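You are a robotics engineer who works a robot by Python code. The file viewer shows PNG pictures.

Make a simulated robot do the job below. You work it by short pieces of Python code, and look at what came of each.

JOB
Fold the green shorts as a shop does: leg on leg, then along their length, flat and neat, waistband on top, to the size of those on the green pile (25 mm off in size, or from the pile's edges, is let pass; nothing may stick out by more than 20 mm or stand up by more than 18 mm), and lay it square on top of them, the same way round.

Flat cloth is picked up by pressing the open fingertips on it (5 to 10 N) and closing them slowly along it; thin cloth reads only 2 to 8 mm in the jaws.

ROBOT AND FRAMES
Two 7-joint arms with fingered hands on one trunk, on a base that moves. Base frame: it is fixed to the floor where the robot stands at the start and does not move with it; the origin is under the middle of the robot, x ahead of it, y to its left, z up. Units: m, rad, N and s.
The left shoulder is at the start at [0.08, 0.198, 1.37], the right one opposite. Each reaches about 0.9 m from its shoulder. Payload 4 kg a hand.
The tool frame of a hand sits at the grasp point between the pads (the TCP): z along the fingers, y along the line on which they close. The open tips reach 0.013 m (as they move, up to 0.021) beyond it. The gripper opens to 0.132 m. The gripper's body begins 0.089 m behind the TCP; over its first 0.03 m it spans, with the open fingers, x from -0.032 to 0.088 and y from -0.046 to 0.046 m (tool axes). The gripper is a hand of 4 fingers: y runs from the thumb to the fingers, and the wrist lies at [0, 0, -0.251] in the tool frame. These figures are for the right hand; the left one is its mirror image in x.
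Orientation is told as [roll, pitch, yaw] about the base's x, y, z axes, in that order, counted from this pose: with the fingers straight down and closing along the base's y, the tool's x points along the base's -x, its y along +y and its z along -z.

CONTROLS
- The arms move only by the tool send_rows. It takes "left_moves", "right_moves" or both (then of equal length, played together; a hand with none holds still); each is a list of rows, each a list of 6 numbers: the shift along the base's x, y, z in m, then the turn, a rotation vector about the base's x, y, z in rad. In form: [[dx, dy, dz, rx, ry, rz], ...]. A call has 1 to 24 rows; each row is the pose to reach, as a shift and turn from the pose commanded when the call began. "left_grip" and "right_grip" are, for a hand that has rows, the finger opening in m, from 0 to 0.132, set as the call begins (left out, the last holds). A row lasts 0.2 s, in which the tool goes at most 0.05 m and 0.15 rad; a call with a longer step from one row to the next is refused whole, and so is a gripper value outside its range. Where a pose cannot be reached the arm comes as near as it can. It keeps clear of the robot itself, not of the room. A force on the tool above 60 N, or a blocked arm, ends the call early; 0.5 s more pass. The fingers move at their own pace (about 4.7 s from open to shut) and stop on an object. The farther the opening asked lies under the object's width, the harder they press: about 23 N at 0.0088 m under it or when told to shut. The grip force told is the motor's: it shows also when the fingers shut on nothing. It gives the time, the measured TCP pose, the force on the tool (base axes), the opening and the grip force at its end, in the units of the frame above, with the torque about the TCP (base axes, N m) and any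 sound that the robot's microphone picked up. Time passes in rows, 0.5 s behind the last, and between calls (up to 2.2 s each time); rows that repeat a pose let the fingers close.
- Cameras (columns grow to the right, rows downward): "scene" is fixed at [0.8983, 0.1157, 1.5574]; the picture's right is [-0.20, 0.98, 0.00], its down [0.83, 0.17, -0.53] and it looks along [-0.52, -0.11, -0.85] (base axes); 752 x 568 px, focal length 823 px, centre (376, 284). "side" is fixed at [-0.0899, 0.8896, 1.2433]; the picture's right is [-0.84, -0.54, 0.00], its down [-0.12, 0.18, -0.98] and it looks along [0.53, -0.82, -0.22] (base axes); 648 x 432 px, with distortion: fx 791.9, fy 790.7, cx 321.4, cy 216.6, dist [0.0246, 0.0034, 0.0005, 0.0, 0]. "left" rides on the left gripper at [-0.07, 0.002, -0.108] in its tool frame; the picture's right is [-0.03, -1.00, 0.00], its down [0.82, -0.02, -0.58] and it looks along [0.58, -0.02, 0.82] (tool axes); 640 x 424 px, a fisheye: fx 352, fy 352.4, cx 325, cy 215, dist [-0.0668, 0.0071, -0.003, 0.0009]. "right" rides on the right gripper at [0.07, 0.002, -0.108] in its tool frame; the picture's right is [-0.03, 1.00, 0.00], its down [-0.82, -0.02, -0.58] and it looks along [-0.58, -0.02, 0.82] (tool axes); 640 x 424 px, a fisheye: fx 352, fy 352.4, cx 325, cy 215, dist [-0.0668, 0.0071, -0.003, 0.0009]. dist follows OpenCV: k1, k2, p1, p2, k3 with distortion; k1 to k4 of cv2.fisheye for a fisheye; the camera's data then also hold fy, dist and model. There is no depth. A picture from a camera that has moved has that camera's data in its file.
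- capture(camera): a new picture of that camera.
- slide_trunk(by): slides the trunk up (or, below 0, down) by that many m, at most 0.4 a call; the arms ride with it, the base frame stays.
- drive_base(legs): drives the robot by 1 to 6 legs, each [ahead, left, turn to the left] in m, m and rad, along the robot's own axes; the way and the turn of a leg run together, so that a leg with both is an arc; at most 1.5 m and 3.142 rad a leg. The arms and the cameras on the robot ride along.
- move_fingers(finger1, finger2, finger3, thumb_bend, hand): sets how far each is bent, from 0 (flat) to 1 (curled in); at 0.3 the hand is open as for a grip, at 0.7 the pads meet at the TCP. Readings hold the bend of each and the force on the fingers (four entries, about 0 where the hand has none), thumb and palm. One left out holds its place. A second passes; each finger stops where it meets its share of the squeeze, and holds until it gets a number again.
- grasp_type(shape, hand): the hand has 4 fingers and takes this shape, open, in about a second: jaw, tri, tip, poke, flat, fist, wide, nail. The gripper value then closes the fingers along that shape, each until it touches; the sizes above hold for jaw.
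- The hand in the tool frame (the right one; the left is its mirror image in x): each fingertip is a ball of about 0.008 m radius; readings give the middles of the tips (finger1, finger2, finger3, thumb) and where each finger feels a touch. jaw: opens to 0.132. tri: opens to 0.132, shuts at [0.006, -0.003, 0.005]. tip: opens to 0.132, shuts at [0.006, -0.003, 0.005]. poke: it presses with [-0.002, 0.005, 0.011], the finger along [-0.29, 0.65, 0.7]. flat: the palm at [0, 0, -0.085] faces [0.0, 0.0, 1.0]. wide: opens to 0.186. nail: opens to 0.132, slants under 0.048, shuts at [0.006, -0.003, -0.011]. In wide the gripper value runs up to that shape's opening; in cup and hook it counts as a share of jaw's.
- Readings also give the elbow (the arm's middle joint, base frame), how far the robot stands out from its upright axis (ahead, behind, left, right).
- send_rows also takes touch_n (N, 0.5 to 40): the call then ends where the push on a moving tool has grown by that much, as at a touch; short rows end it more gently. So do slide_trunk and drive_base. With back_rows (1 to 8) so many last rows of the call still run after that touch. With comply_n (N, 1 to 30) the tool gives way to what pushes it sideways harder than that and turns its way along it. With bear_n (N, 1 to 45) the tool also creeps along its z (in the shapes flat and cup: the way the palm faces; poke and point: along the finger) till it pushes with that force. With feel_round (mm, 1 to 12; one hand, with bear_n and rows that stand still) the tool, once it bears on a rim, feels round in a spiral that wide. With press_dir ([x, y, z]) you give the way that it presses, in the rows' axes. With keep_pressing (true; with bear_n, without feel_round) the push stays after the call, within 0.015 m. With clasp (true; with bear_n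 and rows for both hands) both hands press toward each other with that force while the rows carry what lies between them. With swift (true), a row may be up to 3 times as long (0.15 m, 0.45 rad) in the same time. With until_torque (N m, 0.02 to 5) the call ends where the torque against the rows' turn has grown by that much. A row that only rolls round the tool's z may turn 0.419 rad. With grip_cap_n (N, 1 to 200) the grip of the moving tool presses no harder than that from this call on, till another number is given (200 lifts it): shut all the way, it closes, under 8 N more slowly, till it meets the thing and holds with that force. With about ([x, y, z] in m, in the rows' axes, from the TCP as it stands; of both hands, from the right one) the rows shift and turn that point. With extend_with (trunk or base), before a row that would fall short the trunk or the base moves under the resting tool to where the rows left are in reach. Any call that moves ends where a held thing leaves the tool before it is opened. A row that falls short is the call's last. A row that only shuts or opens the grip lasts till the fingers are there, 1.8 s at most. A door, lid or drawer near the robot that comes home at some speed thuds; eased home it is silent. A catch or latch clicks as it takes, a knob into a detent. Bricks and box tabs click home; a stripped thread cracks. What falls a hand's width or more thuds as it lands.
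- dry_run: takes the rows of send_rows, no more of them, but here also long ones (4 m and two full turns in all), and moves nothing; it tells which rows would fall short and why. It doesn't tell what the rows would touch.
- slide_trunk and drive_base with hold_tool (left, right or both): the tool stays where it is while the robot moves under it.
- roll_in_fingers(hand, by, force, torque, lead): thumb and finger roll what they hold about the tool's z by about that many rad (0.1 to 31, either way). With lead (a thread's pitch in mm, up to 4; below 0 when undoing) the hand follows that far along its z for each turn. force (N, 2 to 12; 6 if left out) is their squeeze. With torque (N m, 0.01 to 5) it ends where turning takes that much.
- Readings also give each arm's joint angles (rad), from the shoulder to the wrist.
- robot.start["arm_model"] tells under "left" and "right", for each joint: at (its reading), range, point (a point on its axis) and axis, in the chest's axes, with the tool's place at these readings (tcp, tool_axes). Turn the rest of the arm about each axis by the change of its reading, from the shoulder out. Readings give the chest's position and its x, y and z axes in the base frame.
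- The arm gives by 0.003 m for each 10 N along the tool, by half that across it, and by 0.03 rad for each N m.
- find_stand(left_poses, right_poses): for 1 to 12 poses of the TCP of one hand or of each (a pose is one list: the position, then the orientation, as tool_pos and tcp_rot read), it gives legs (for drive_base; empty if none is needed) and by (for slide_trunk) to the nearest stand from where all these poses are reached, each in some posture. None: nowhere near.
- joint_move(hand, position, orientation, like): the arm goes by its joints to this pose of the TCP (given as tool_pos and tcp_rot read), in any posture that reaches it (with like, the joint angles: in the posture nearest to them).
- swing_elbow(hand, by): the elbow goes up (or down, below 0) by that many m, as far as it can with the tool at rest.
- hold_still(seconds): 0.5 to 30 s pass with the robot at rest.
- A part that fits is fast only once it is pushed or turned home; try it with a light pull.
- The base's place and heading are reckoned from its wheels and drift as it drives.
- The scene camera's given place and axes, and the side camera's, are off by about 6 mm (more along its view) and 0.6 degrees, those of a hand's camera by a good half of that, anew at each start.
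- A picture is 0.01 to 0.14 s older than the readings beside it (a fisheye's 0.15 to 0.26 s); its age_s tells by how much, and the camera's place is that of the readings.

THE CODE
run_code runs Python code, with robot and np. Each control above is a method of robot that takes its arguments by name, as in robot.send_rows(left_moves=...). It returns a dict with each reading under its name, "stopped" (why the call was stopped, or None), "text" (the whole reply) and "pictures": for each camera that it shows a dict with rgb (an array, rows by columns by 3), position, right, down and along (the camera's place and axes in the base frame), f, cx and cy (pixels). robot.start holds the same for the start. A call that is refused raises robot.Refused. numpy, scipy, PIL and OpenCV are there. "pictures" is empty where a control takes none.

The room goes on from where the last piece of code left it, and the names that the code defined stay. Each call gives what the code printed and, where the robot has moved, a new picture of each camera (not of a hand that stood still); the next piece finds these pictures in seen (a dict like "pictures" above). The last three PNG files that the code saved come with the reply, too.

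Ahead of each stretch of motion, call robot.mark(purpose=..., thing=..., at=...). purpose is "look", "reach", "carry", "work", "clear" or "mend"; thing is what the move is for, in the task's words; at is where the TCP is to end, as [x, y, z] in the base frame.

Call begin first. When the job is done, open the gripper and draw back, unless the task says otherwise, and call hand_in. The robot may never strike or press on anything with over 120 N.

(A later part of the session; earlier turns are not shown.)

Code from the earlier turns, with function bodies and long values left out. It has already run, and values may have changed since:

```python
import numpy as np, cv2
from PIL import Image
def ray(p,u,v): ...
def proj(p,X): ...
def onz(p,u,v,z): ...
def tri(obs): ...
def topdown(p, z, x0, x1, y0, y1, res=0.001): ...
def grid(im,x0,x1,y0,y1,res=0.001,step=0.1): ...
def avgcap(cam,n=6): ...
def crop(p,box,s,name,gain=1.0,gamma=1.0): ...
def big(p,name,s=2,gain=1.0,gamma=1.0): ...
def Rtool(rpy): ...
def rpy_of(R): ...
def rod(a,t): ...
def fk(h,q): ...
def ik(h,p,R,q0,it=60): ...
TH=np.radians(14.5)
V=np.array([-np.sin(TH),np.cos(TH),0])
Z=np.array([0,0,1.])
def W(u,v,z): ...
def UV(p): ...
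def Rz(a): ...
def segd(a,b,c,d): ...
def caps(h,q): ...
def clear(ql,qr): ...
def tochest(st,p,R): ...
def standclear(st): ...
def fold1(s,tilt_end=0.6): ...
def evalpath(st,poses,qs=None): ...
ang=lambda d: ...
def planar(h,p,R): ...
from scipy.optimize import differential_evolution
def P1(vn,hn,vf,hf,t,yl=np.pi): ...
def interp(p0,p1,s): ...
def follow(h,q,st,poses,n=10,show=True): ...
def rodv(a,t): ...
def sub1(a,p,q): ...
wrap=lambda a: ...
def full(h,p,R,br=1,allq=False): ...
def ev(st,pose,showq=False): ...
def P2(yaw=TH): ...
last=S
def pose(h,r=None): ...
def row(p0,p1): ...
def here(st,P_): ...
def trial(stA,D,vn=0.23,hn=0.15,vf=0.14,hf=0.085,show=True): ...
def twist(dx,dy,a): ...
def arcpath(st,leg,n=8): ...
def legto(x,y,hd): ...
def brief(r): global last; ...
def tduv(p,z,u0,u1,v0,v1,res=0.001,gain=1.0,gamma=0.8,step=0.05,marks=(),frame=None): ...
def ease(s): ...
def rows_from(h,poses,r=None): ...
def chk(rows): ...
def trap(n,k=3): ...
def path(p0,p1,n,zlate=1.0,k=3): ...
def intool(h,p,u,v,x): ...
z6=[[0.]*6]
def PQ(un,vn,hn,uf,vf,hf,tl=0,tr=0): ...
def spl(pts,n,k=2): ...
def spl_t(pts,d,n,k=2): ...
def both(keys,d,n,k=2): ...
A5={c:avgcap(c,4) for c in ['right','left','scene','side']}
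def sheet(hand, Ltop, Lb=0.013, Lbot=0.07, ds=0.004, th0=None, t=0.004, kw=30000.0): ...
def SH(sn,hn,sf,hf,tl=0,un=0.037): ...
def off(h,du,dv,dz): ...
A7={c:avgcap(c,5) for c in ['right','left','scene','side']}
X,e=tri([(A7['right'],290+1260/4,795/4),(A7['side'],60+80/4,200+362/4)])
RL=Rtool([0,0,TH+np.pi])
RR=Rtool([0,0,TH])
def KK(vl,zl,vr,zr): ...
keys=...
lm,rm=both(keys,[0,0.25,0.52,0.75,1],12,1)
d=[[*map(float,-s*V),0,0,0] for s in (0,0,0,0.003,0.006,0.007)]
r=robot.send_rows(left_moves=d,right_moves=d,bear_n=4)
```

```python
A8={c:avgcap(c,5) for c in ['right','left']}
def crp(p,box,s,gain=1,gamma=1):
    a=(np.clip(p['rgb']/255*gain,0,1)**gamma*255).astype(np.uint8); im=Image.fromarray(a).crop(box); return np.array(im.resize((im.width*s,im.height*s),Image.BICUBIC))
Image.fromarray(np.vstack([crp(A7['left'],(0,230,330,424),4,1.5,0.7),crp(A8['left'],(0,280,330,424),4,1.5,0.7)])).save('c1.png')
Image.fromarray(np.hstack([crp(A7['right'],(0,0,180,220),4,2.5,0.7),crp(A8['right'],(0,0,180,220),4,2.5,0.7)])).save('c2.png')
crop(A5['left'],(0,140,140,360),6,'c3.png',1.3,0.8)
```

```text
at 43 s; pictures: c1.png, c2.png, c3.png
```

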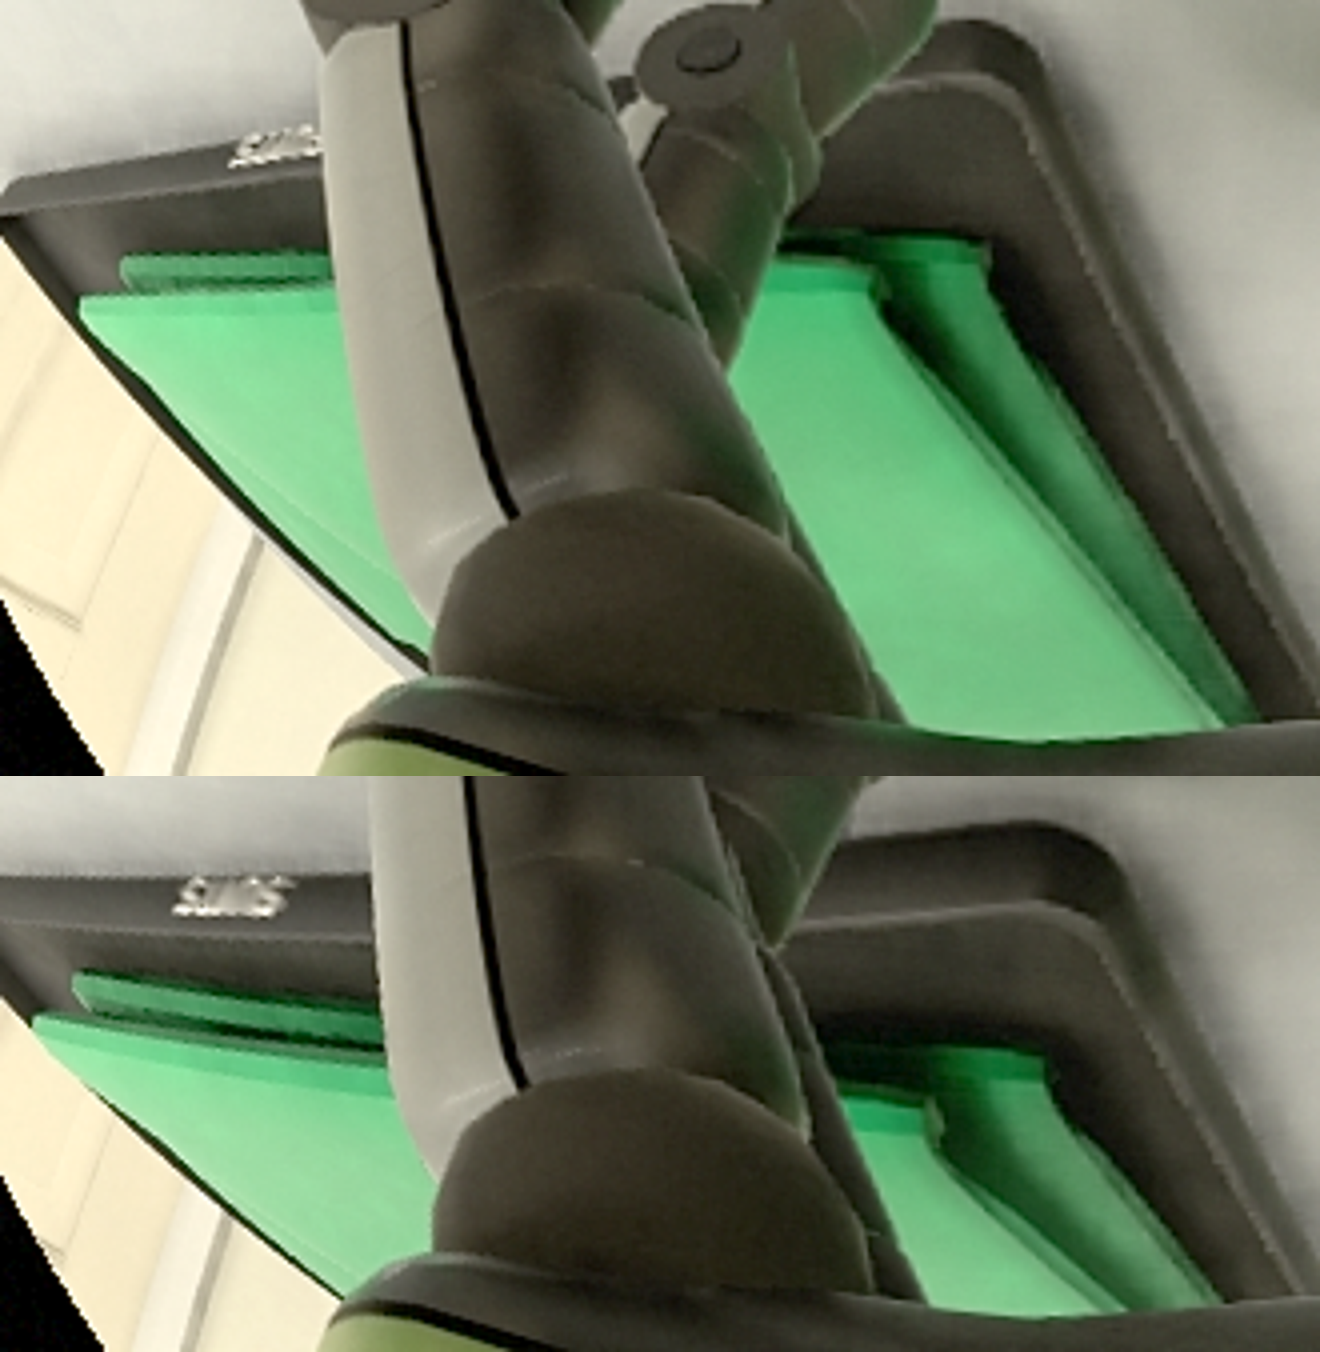

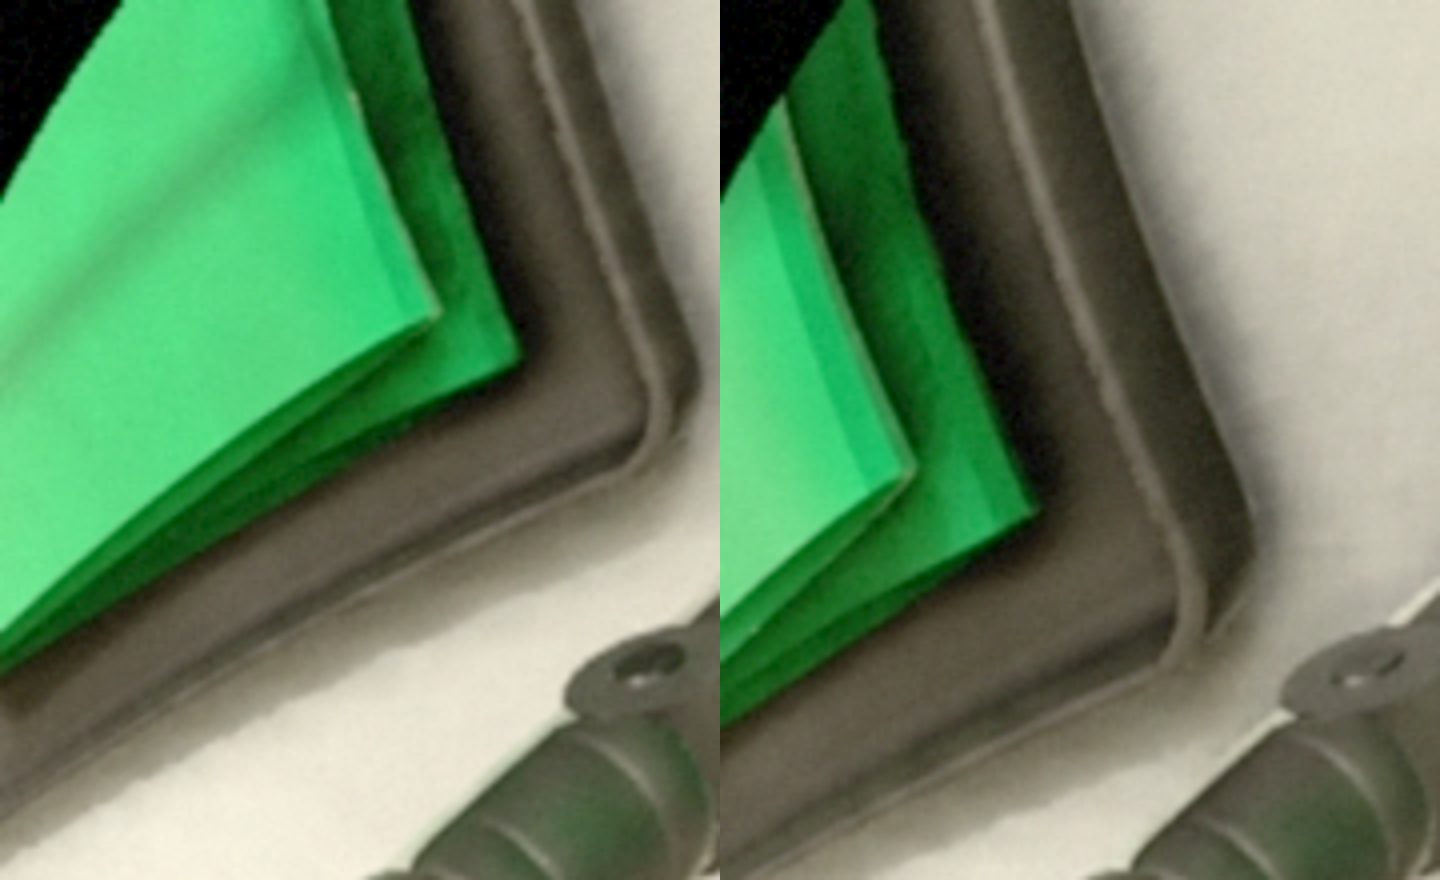

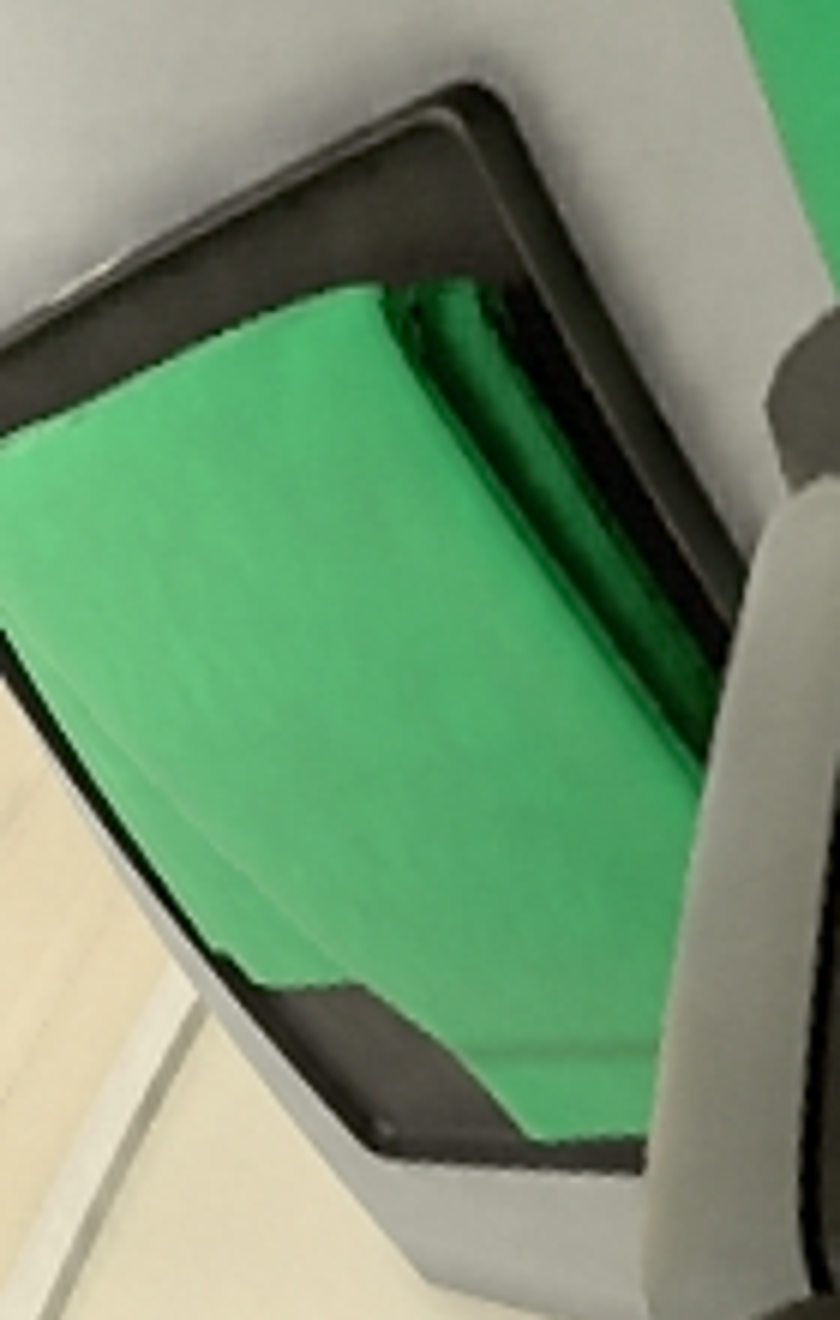

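```python
c7=lambda x,y:(A7['left'],x/4-0.5,230+y/4-0.5); c8=lambda x,y:(A8['left'],x/4-0.5,280+(y-776)/4-0.5); c5=lambda x,y:(A5['left'],x/6-0.5,140+y/6-0.5)
r7=lambda x,y:(A7['right'],x/4-0.5,y/4-0.5); r8=lambda x,y:(A8['right'],(x-720)/4-0.5,y/4-0.5)
PP_={}
for nm,obs in {
 'top nearL':[c7(868,288),c8(922,1130),c5(380,290)],
 'low nearL':[c7(982,262),c8(1045,1080),c5(472,283)],
 'top nearR':[c7(82,316),c8(35,1025)],
 'low nearR':[c7(124,275),c8(76,990)],
 'top farL':[r7(400,320),r8(868,495)],
 'top farL b':[r7(438,316),r8(915,470),(A5['right'],28,107)],
 'low farL':[r7(518,360),r8(1038,513)],
 'tray nearL':[c7(1005,85),c8(1070,910),c5(445,108)],
 }.items():
    X,e=tri(obs); PP_[nm]=X; print(nm,X,UV(X),e)
for z in (0.835,0.84,0.845):
    print(z,'wbR',onz(*c5(535,1140),z),'hemR',onz(*c5(258,987),z-0.008),onz(*c5(212,952),z-0.012),'nearL',onz(*c5(380,290),z),'nearR',onz(*c7(82,316),z),onz(*c8(35,1025),z),'farL',onz(*r7(400,320),z),onz(*r8(868,495),z))
```

```text
top nearL [ 0.6876 -0.3988  0.8337] [ 0.1354 -0.3891  0.8337] [0.0003, 0.0004, 0.0003]
low nearL [ 0.6909 -0.3822  0.8196] [ 0.1429 -0.3739  0.8196] [0.0002, 0.0003, 0.0004]
top nearR [ 0.8302 -0.6522  0.8253] [ 0.2101 -0.6701  0.8253] [0.0004, 0.0004]
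low nearR [ 0.8103 -0.6284  0.8154] [ 0.1968 -0.6422  0.8154] [0.0001, 0.0001]
top farL [ 0.9241 -0.2764  0.8291] [ 0.3951 -0.3298  0.8291] [0.0007, 0.0007]
top farL b [ 0.9175 -0.2586  0.8448] [ 0.3931 -0.311   0.8448] [0.001, 0.0046, 0.0037]
low farL [ 0.9367 -0.2699  0.805 ] [ 0.4089 -0.3267  0.805 ] [0.0004, 0.0004]
tray nearL [ 0.6506 -0.3843  0.8191] [ 0.1033 -0.3658  0.8191] [0.0011, 0.001, 0.0011]
0.835 wbR [ 1.0002 -0.4311  0.835 ] hemR [ 0.9965 -0.5564  0.827 ] [ 0.9957 -0.5821  0.823 ] nearL [ 0.6868 -0.3979  0.835 ] nearR [ 0.8093 -0.6338  0.835 ] [ 0.7991 -0.6275  0.835 ] farL [ 0.9216 -0.2726  0.835 ] [ 0.9217 -0.2698  0.835 ]
0.84 wbR [ 0.9905 -0.4259  0.84  ] hemR [ 0.9871 -0.5492  0.832 ] [ 0.9865 -0.5746  0.828 ] nearL [ 0.6826 -0.3933  0.84  ] nearR [ 0.7984 -0.6246  0.84  ] [ 0.7831 -0.6145  0.84  ] farL [ 0.92   -0.2691  0.84  ] [ 0.9192 -0.2646  0.84  ]
0.845 wbR [ 0.9807 -0.4207  0.845 ] hemR [ 0.9777 -0.542   0.837 ] [ 0.9772 -0.567   0.833 ] nearL [ 0.6785 -0.3887  0.845 ] nearR [ 0.7876 -0.6153  0.845 ] [ 0.7671 -0.6015  0.845 ] farL [ 0.9184 -0.2656  0.845 ] [ 0.9167 -0.2594  0.845 ]
at 43 s; pictures: none, as the robot has not moved
```

```python
PT=np.radians(28); PO=np.array([0.685,-0.400,0]); PU=np.array([np.cos(PT),np.sin(PT),0]); PV=np.array([-np.sin(PT),np.cos(PT),0])
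def WP(u,v,z): return PO+u*PU+v*PV+z*Z
def PL(u,z,t,vl=-0.05,vr=-0.24):
    R=rod(PV,-t)@Rtool([0,0,PT+np.pi/2]); return [(WP(u,vl,z),R),(WP(u,vr,z),R)]
print(PL(0,0,0.5)[0][1][:,2],PU)
for tl in (0,0.35,0.6,0.75):
    def mk3(x):
        ub,vb,phi,z,t0,t1=x
        st=np.array([*WP(ub,vb,0)[:2],PT+phi,z])
        return st,[PL(0.32,1.09,t0),PL(0.22,0.99,t1),PL(0.10,0.90,(t1+tl)/2),PL(0.03,0.86,tl),PL(-0.02,0.87,tl)]
    def cost3(x,verbose=False):
        st,L=mk3(x); rs=np.array([ev(st,p,verbose) for p in L]); sc=standclear(st)
        if verbose: print(st,'\n',rs,np.array(sc))
        return -min(rs[:,:2].min()*0.4,rs[:,2].min()+0.03,rs[:,3].min(),min(sc))
    r_=differential_evolution(cost3,[(-0.6,-0.2),(-0.35,0.1),(-0.6,0.6),(1.2,1.42),(0,0.7),(0,0.7)],maxiter=35,popsize=8,seed=1,polish=False)
    print('tilt',tl,r_.x,r_.fun); cost3(r_.x,True)
G2=lambda z,vl=-0.047,vr=-0.235:[(W(0.2,vl,z),Rtool([0,0,TH+np.pi/2])),(W(0.2,vr,z),Rtool([0,0,TH+np.pi/2]))]
stB=np.array([0.3742,-0.46,1.01,1.385])
for z in (0.82,0.9,1.0,1.08): print(z,np.round(ev(stB,G2(z),True),3))
```

```text
[ 0.4233  0.2251 -0.8776] [0.8829 0.4695 0.    ]
tilt 0 [-0.4037  0.0759 -0.0069  1.2731  0.6722  0.4842] -0.08857415865930374
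[-0.58  0.82  0.85  0.26  2.3   1.63  0.07] [ 0.23  0.48  0.82  0.98  2.63  1.98 -0.83]
[-0.64  0.4   1.06  0.46  2.26  1.86  0.01] [ 0.26  0.04  1.1   1.04  2.54  2.11 -0.94]
[-0.72  0.07  1.2   0.59  2.28  2.07 -0.  ] [ 0.3  -0.35  1.25  1.14  2.4   2.27 -1.11]
[-0.73  0.01  1.26  0.49  2.37  2.19 -0.03] [ 0.31 -0.44  1.29  1.09  2.15  2.51 -1.31]
[-0.81 -0.13  1.2   0.83  2.21  2.44 -0.12] [ 0.36 -0.66  1.37  1.26  2.09  2.58 -1.42]
[ 0.2929 -0.5225  0.4817  1.2731] 
 [[0.2235 0.2214 0.0664 0.2346]
 [0.3341 0.3189 0.0648 0.1879]
 [0.4032 0.4122 0.0627 0.1586]
 [0.3976 0.3115 0.0619 0.1567]
 [0.3996 0.225  0.0587 0.1563]] [0.2401 0.0892]
tilt 0.35 [-0.4205  0.0794 -0.1379  1.2242  0.6132  0.3749] -0.0875058466879205
[-0.43  0.93  0.82  0.29  2.25  1.82 -0.07] [ 0.07  0.79  0.83  0.55  2.64  1.91 -0.79]
[-0.48  0.54  1.1   0.36  2.22  2.08 -0.15] [ 0.09  0.37  1.17  0.57  2.47  2.16 -0.95]
[-0.63 -0.03  1.23  0.83  2.11  2.2  -0.09] [ 0.15 -0.24  1.23  1.15  2.44  2.25 -1.05]
[-0.74 -0.27  1.26  1.01  2.09  2.21  0.02] [ 0.21 -0.51  1.2   1.42  2.47  2.22 -1.09]
[-0.85 -0.37  1.26  1.18  1.95  2.36 -0.02] [ 0.27 -0.7   1.25  1.59  2.45  2.29 -1.18]
[ 0.2765 -0.5273  0.3508  1.2242] 
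 [[0.2188 0.221  0.067  0.2264]
 [0.3227 0.3897 0.0661 0.1878]
 [0.4233 0.4235 0.064  0.12  ]
 [0.3939 0.39   0.0616 0.0908]
 [0.3933 0.412  0.058  0.0911]] [0.2764 0.0883]
tilt 0.6 [-0.4706  0.016  -0.0872  1.2512  0.6709  0.6894] -0.06918808325287636
[-0.36  0.95  0.75  0.23  2.4   1.57 -0.04] [ 0.    0.82  0.75  0.51  2.69  1.68 -0.59]
[-0.44  0.23  1.2   0.54  2.32  1.63  0.01] [ 0.02  0.22  0.86  1.1   2.65  1.8  -0.65]
[-0.58 -0.27  1.25  0.95  2.24  1.69  0.11] [ 0.06 -0.21  0.79  1.57  2.66  1.82 -0.69]
[-0.68 -0.46  1.22  1.14  2.2   1.75  0.19] [ 0.09 -0.44  0.77  1.74  2.68  1.78 -0.71]
[-0.79 -0.56  1.17  1.35  2.09  1.89  0.18] [ 0.12 -0.58  0.76  1.93  2.68  1.84 -0.76]
[ 0.262  -0.6068  0.4015  1.2512] 
 [[0.1919 0.173  0.07   0.2566]
 [0.4031 0.2117 0.07   0.1595]
 [0.4049 0.2029 0.0689 0.086 ]
 [0.4143 0.1772 0.0677 0.0721]
 [0.3905 0.1826 0.0666 0.0722]] [0.3066 0.0696]
tilt 0.75 [-0.5104 -0.0682 -0.0804  1.2478  0.6995  0.2732] -0.06220848717235947
[-0.21  0.97  0.71  0.25  2.51  1.5  -0.15] [-0.13  1.03  0.66  0.2   2.7   1.42 -0.35]
[-0.21  0.84  0.77  0.25  2.43  1.95 -0.36] [-0.13  0.89  0.68  0.29  2.5   1.94 -0.58]
[-0.33 -0.19  1.26  0.9   2.38  1.8  -0.18] [-0.15 -0.12  1.08  1.08  2.52  1.85 -0.52]
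[-0.48 -0.63  1.2   1.29  2.33  1.45  0.16] [-0.18 -0.52  0.89  1.59  2.65  1.45 -0.32]
[-0.57 -0.78  1.2   1.48  2.25  1.53  0.19] [-0.2  -0.66  0.87  1.79  2.62  1.49 -0.32]
[ 0.2664 -0.6998  0.4083  1.2478] 
 [[0.1777 0.1597 0.07   0.2732]
 [0.2016 0.1675 0.07   0.2556]
 [0.401  0.3415 0.07   0.1338]
 [0.4058 0.2101 0.07   0.079 ]
 [0.3701 0.2406 0.07   0.0787]] [0.3292 0.0622]
[-0.49  0.14  0.84  0.43  2.63  1.69 -0.78] [-0.11 -0.69  1.08  1.16  2.54  1.88  0.27]
0.82 [0.231 0.32  0.062 0.234]
[-0.49  0.03  1.13  0.42  2.52  1.93 -0.89] [-0.11 -0.78  1.22  1.31  2.37  2.19  0.1 ]
0.9 [0.345 0.375 0.062 0.25 ]
[-0.49  0.03  1.21  0.62  2.25  2.37 -1.15] [-0.11 -0.84  1.45  1.39  2.02  2.67 -0.26]
1.0 [0.414 0.14  0.062 0.276]
[-0.49  0.08  1.45  0.44  2.09  2.58 -1.32] [-0.11 -0.96  1.82  1.25  1.57  3.14 -0.7 ]
1.08 [ 0.212 -0.158  0.062  0.326]
at 43 s; pictures: none, as the robot has not moved
```

```python
g=G2(0.875)
def mid(h,tg,s,z,sr=None):
    p,_=interp(pose(h),tg,s); _,R=interp(pose(h),tg,s if sr is None else sr); p=p.copy(); p[2]=z; return (p,R)
keys=[[mid('left',g[0],0.02,0.85,0.0),mid('right',g[1],0.0,0.855,0.0)],[mid('left',g[0],0.55,0.885,0.5),mid('right',g[1],0.35,0.895,0.48)],g]
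lm,rm=both(keys,[0,0.13,0.55,1],17,1)
t=robot.dry_run(left_moves=lm,right_moves=rm)['text']; print(t)
if t.startswith('every') and max(chk(lm)[1],chk(rm)[1])<0.15:
    robot.mark(purpose='reach',thing='green shorts: both sides at the cross fold line',at=[float(x) for x in W(0.2,-0.047,0.82)])
    r=robot.send_rows(left_moves=lm,right_moves=rm,left_grip=0.08,right_grip=0.08); brief(r)
```

```text
steps (np.float64(0.0337), np.float64(0.1537)) (np.float64(0.0263), np.float64(0.1472))
every row is in reach
left fingertips at the last pose, as now bent (base frame): [[0.625, -0.044, 0.868], [0.634, -0.079, 0.868], [0.71, -0.059, 0.866], [0.7, -0.025, 0.867]]
right fingertips at the last pose, as now bent (base frame): [[0.67, -0.265, 0.867], [0.661, -0.23, 0.867], [0.754, -0.207, 0.869], [0.763, -0.241, 0.868]]
at 43 s; pictures: scene, left, side
```

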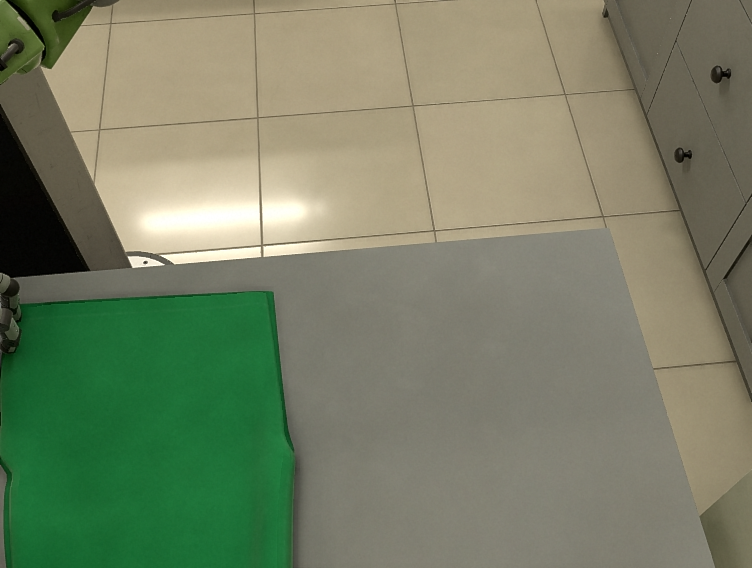

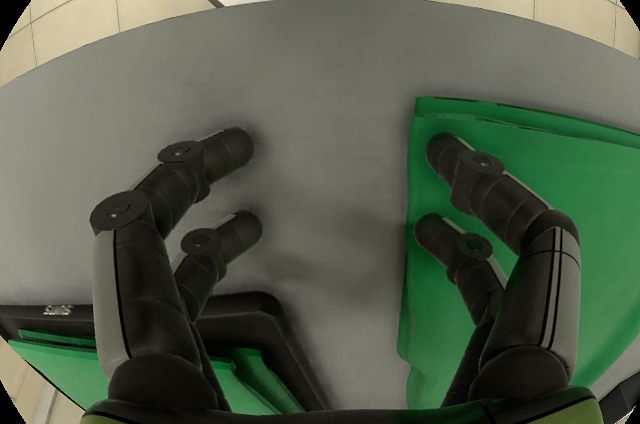

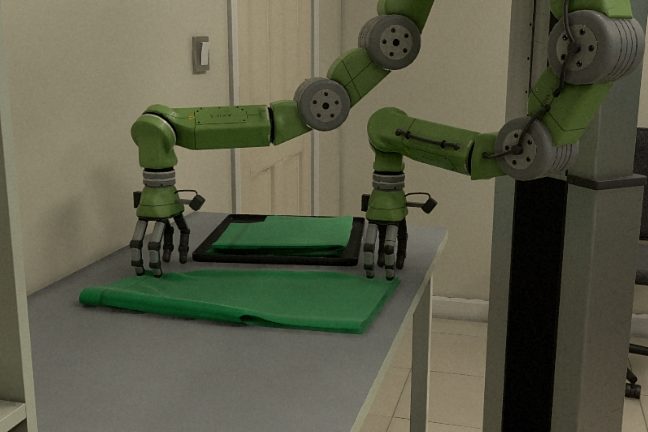

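```python
lm,rm=both(keys,[0,0.12,0.55,1],18,1)
robot.mark(purpose='reach',thing='green shorts: both sides at the cross fold line',at=[float(x) for x in W(0.2,-0.047,0.82)])
r=robot.send_rows(left_moves=lm,right_moves=rm,left_grip=0.08,right_grip=0.08); brief(r)
```

```text
steps (np.float64(0.0307), np.float64(0.143)) (np.float64(0.0249), np.float64(0.1366))
t 46.9 stopped None base [0.3742, -0.4599, 1.01] chest z 1.388
  left pos [0.6641, -0.0528, 0.8719] uv [ 0.1994 -0.0483  0.8719] rot [0.021, -0.002, 1.827] F [-1.5, 1.3, -2.6] w 0.0788 gf 0.0 ff [0.0, 0.1, 0.0, 0.0, 0.0, 0.1] q [-0.492, 0.115, 0.782, 0.724, 2.466, 2.011, -0.929]
  right pos [0.7125, -0.2361, 0.8732] uv [ 0.2003 -0.2378  0.8732] rot [-0.017, -0.002, 1.815] F [0.8, -0.3, -1.0] w 0.08 gf 0.1 ff [0.0, 0.1, 0.0, 0.1, 0.1, 0.0] q [-0.127, -0.578, 0.817, 1.555, 2.334, 2.229, 0.093]
at 47 s; pictures: scene, right, left, side
```

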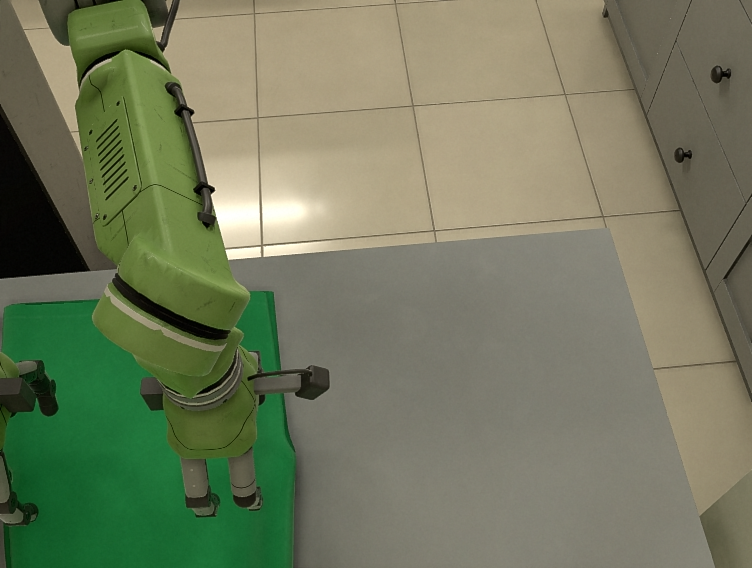

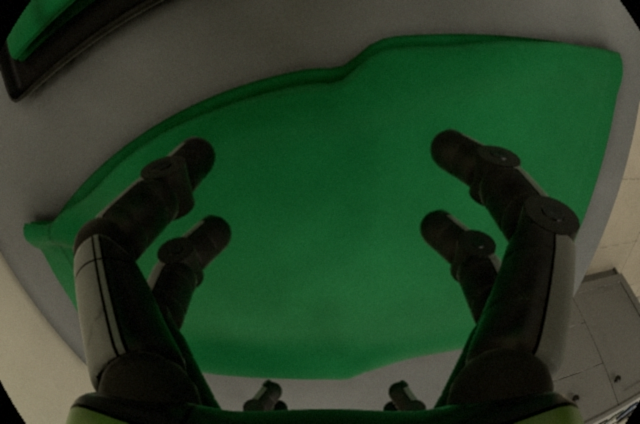

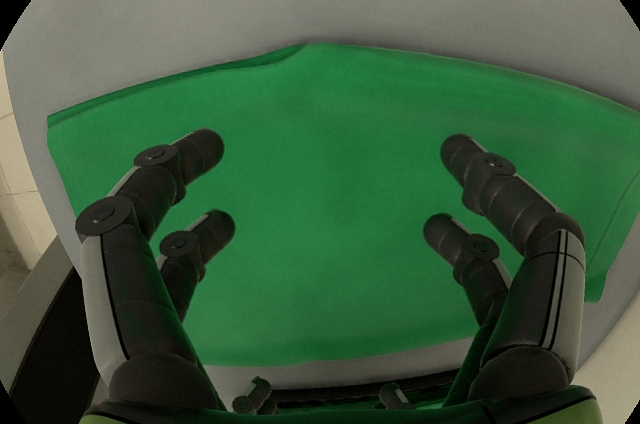

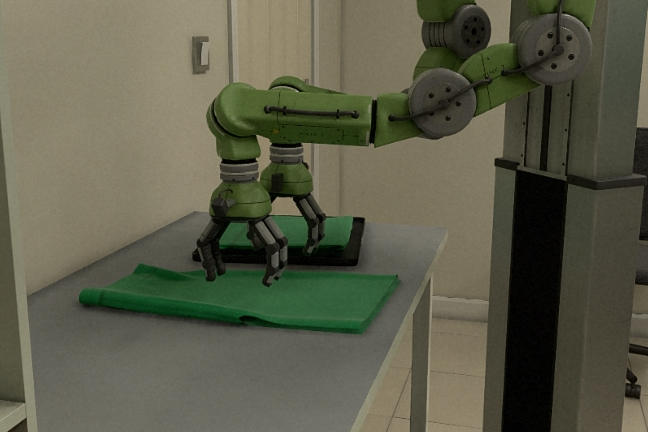

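```python
A9={c:avgcap(c,5) for c in ['right','left','side']}
mk_=[(0.2+a,v+b) for v in (-0.047,-0.235) for a in (-.048,.048) for b in (-.018,.018)]
Image.fromarray(np.hstack([tduv(A9['left'],0.808,-0.05,0.55,-0.38,0.07,0.0007,1.1,marks=mk_),tduv(A9['right'],0.808,-0.05,0.55,-0.38,0.07,0.0007,1.7,marks=mk_)])).save('c1.png')
crop(A9['side'],(60,200,420,350),4,'c2.png',1.8,0.7)
crop(A9['right'],(0,0,640,330),2,'c3.png',2.2,0.7)
```

```text
at 47 s; pictures: c1.png, c2.png, c3.png
```

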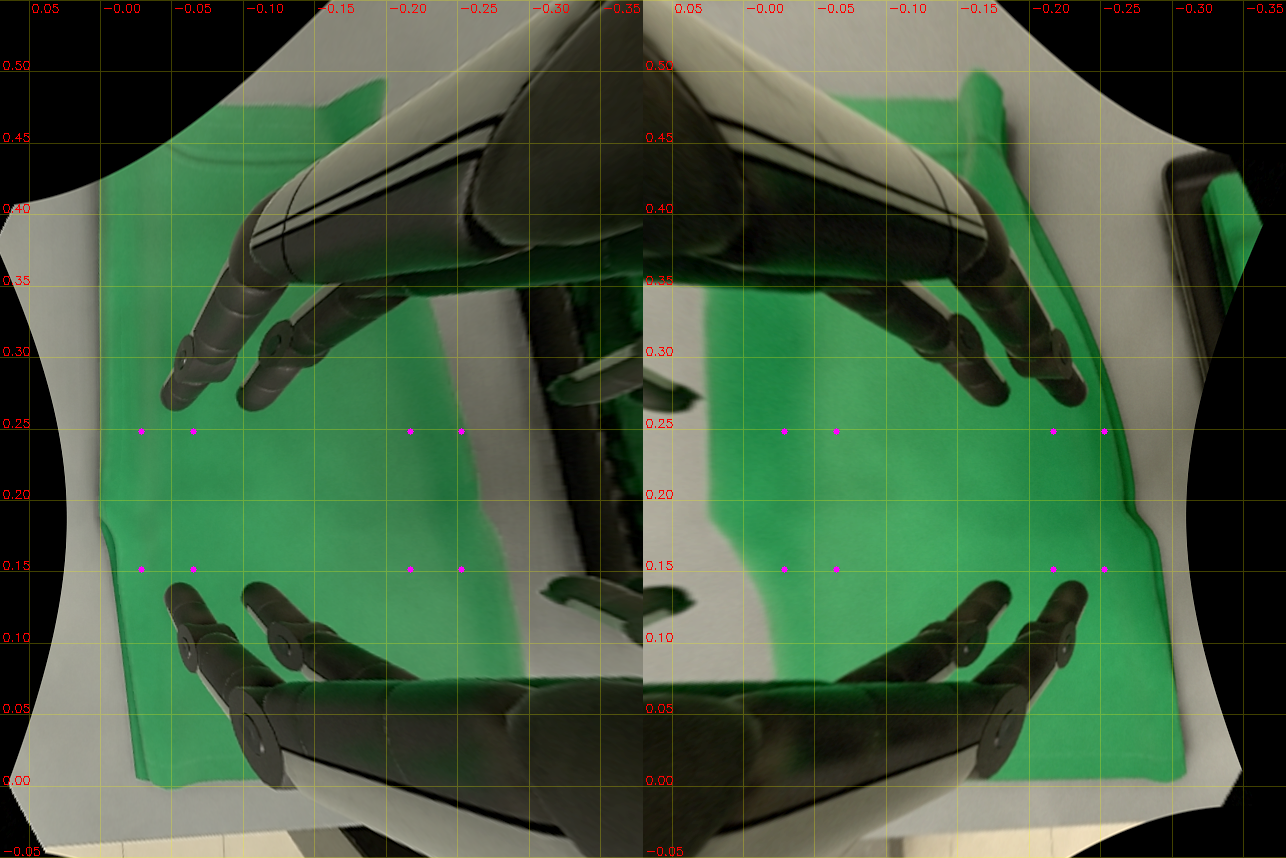

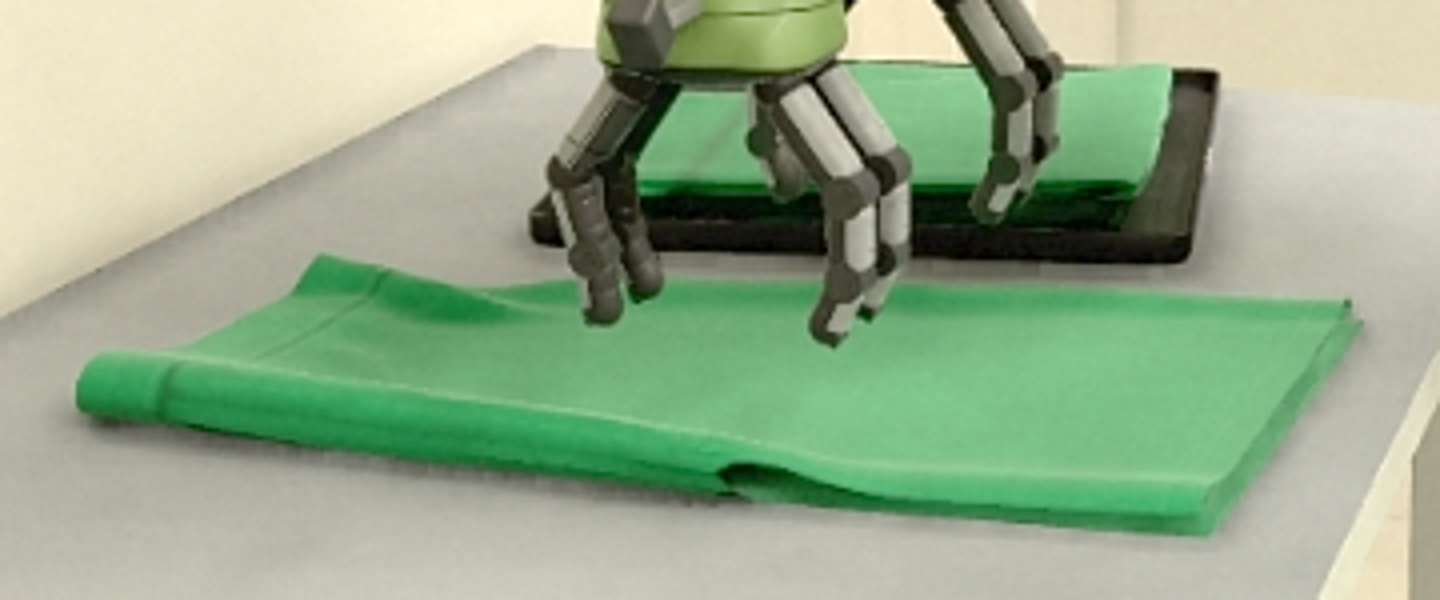

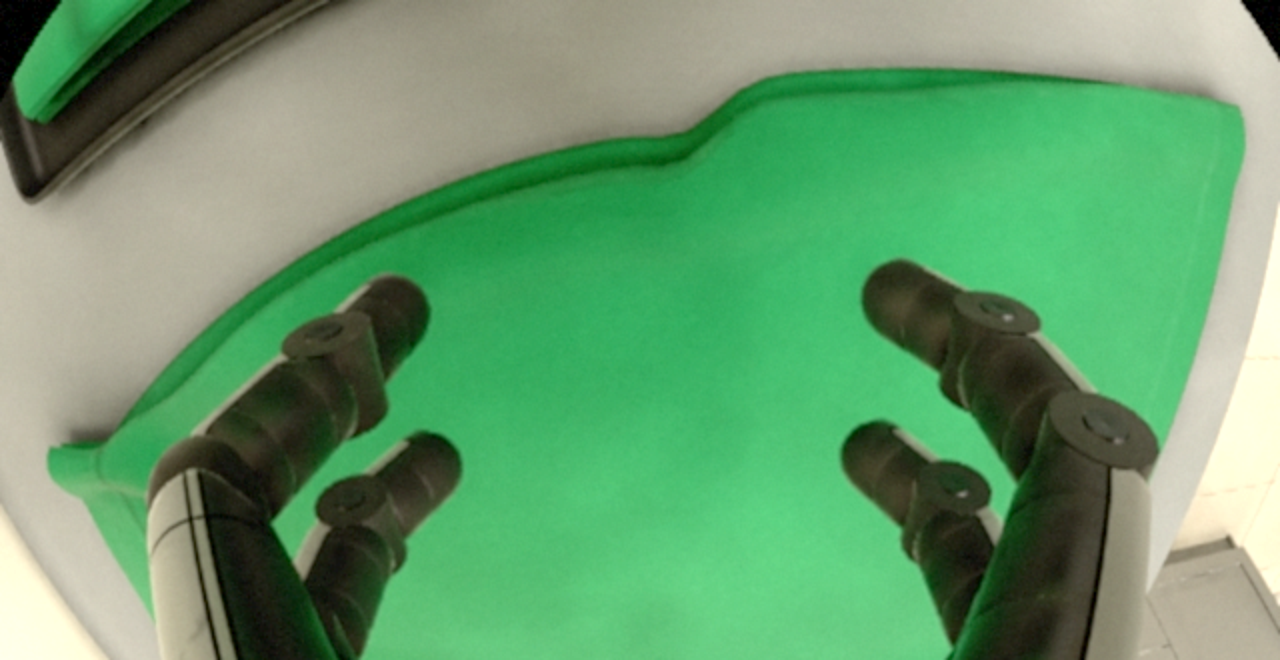

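```python
R2=Rtool([0,0,TH+np.pi/2])
g=[(W(0.202,-0.046,0.826),R2),(W(0.202,-0.234,0.826),R2)]
lm,rm=both([g],[0,1],4,1)
robot.mark(purpose='reach',thing='green shorts: both sides at the cross fold line',at=[float(x) for x in W(0.202,-0.046,0.818)])
r=robot.send_rows(left_moves=lm,right_moves=rm); brief(r)
r=robot.send_rows(left_moves=z6*5,right_moves=z6*5,bear_n=6); brief(r)
B0={c:r['pictures'][c] for c in r['pictures']}; print(B0.keys())
robot.mark(purpose='work',thing='green shorts: pinch up the cross fold',at=[float(x) for x in last['left_tool_pos']])
r=robot.send_rows(left_moves=z6*5,right_moves=z6*5,bear_n=6,left_grip=0.052,right_grip=0.052); brief(r); print(r['left_fingertips'],r['right_fingertips'])
B1=r['pictures']
```

```text
steps (np.float64(0.0153), np.float64(0.0071)) (np.float64(0.0158), np.float64(0.0064))
t 48.1 stopped None base [0.3742, -0.4599, 1.01] chest z 1.3879
  left pos [0.6663, -0.05, 0.8262] uv [ 0.2022 -0.0461  0.8262] rot [-0.002, 0.0, 1.82] F [0.3, 0.9, -3.1] w 0.0788 gf 0.0 ff [0.1, 0.1, 0.0, 0.0, 0.1, 0.0] q [-0.485, 0.171, 0.637, 0.703, 2.569, 1.822, -0.846]
  right pos [0.7126, -0.2316, 0.826] uv [ 0.2016 -0.2335  0.826 ] rot [0.003, 0.002, 1.824] F [-0.2, 1.3, -0.3] w 0.08 gf 0.1 ff [0.0, 0.0, 0.1, 0.0, 0.0, 0.0] q [-0.12, -0.489, 0.686, 1.478, 2.445, 2.066, 0.176]
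t 49.6 stopped None base [0.3742, -0.4599, 1.01] chest z 1.388
  left pos [0.6671, -0.0495, 0.8176] uv [ 0.2031 -0.0458  0.8176] rot [-0.005, 0.0, 1.82] F [-2.5, 1.3, 7.4] w 0.0804 gf 0.1 ff [0.0, 0.0, 0.0, 0.1, 0.1, 0.1] q [-0.483, 0.199, 0.599, 0.686, 2.588, 1.782, -0.829]
  right pos [0.7123, -0.2315, 0.8185] uv [ 0.2013 -0.2333  0.8185] rot [0.002, -0.002, 1.824] F [2.0, -1.4, 5.5] w 0.0806 gf 0.1 ff [0.0, 0.0, 0.0, 0.0, 0.0, 0.0] q [-0.12, -0.475, 0.663, 1.466, 2.466, 2.03, 0.197]
dict_keys([])
t 52.2 stopped None base [0.3742, -0.4599, 1.01] chest z 1.388
  left pos [0.6673, -0.0494, 0.8158] uv [ 0.2033 -0.0458  0.8158] rot [-0.01, -0.002, 1.819] F [0.3, -0.8, 6.4] w 0.018 gf 0.7 ff [0.0, 0.0, 0.1, 0.0, 0.0, 0.0] q [-0.483, 0.197, 0.593, 0.689, 2.594, 1.772, -0.826]
  right pos [0.7129, -0.2313, 0.8165] uv [ 0.2019 -0.2333  0.8165] rot [0.0, -0.004, 1.824] F [1.2, -1.0, 6.6] w 0.0168 gf 0.4 ff [0.0, 0.0, 0.0, 0.1, 0.0, 0.0] q [-0.119, -0.469, 0.656, 1.463, 2.47, 2.021, 0.201]
[[-0.018, 0.013, 0.0035], [0.0178, 0.0137, 0.0027], [0.0176, -0.0128, 0.0032], [-0.0182, -0.0132, 0.0037]] [[0.0179, 0.0129, 0.0028], [-0.0178, 0.0119, 0.0031], [-0.0186, -0.012, 0.0031], [0.0174, -0.0133, 0.0039]]
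at 52 s; pictures: scene, right, left, side
```

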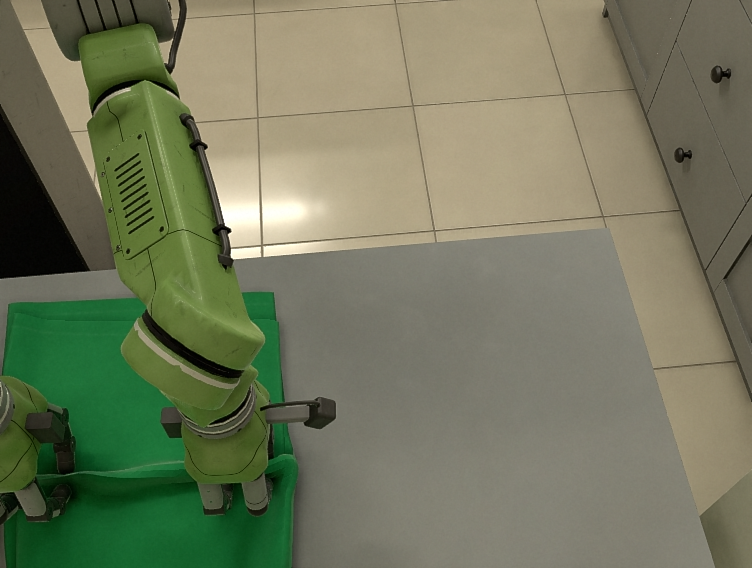

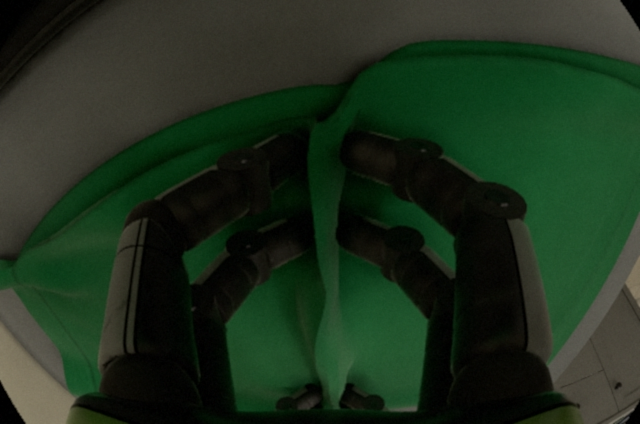

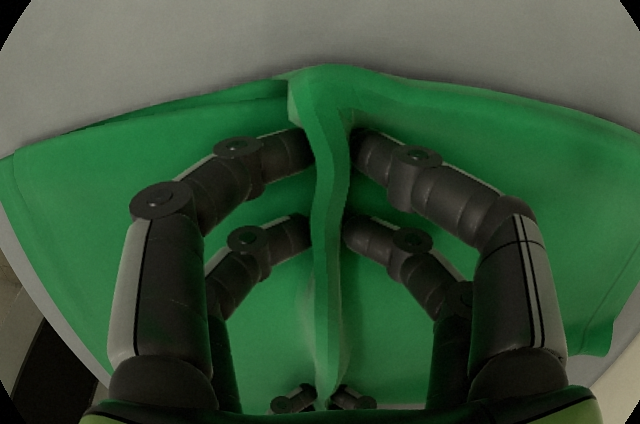

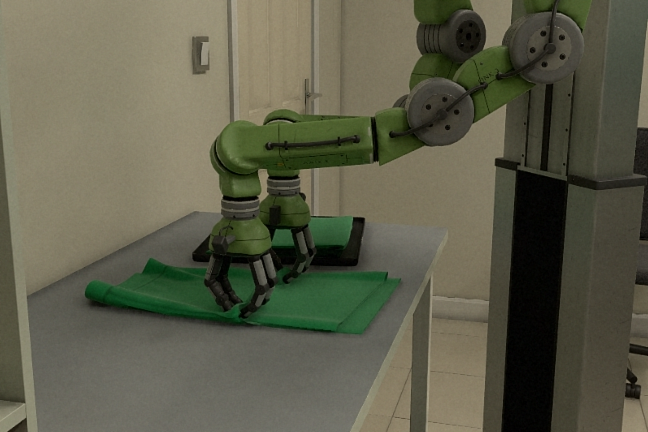

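```python
A10={c:avgcap(c,5) for c in ['right','left','side','scene']}
crop(A10['side'],(60,220,420,350),4,'c1.png',1.8,0.7)
Image.fromarray(np.vstack([crp(A10['left'],(0,30,640,300),2,1.4,0.8),crp(A10['right'],(0,20,640,300),2,2.5,0.7)])).save('c2.png')
crop(A10['scene'],(0,270,340,568),4,'c3.png',1.5,0.8)
r=robot.capture(camera='left'); print({k:v for k,v in r.items() if k in ('left_gripper_width','right_gripper_width','left_gripper_force','right_gripper_force','left_ft_force','right_ft_force','left_tool_pos','right_tool_pos')})
```

```text
{}
at 52 s; pictures: c1.png, c2.png, c3.png
```

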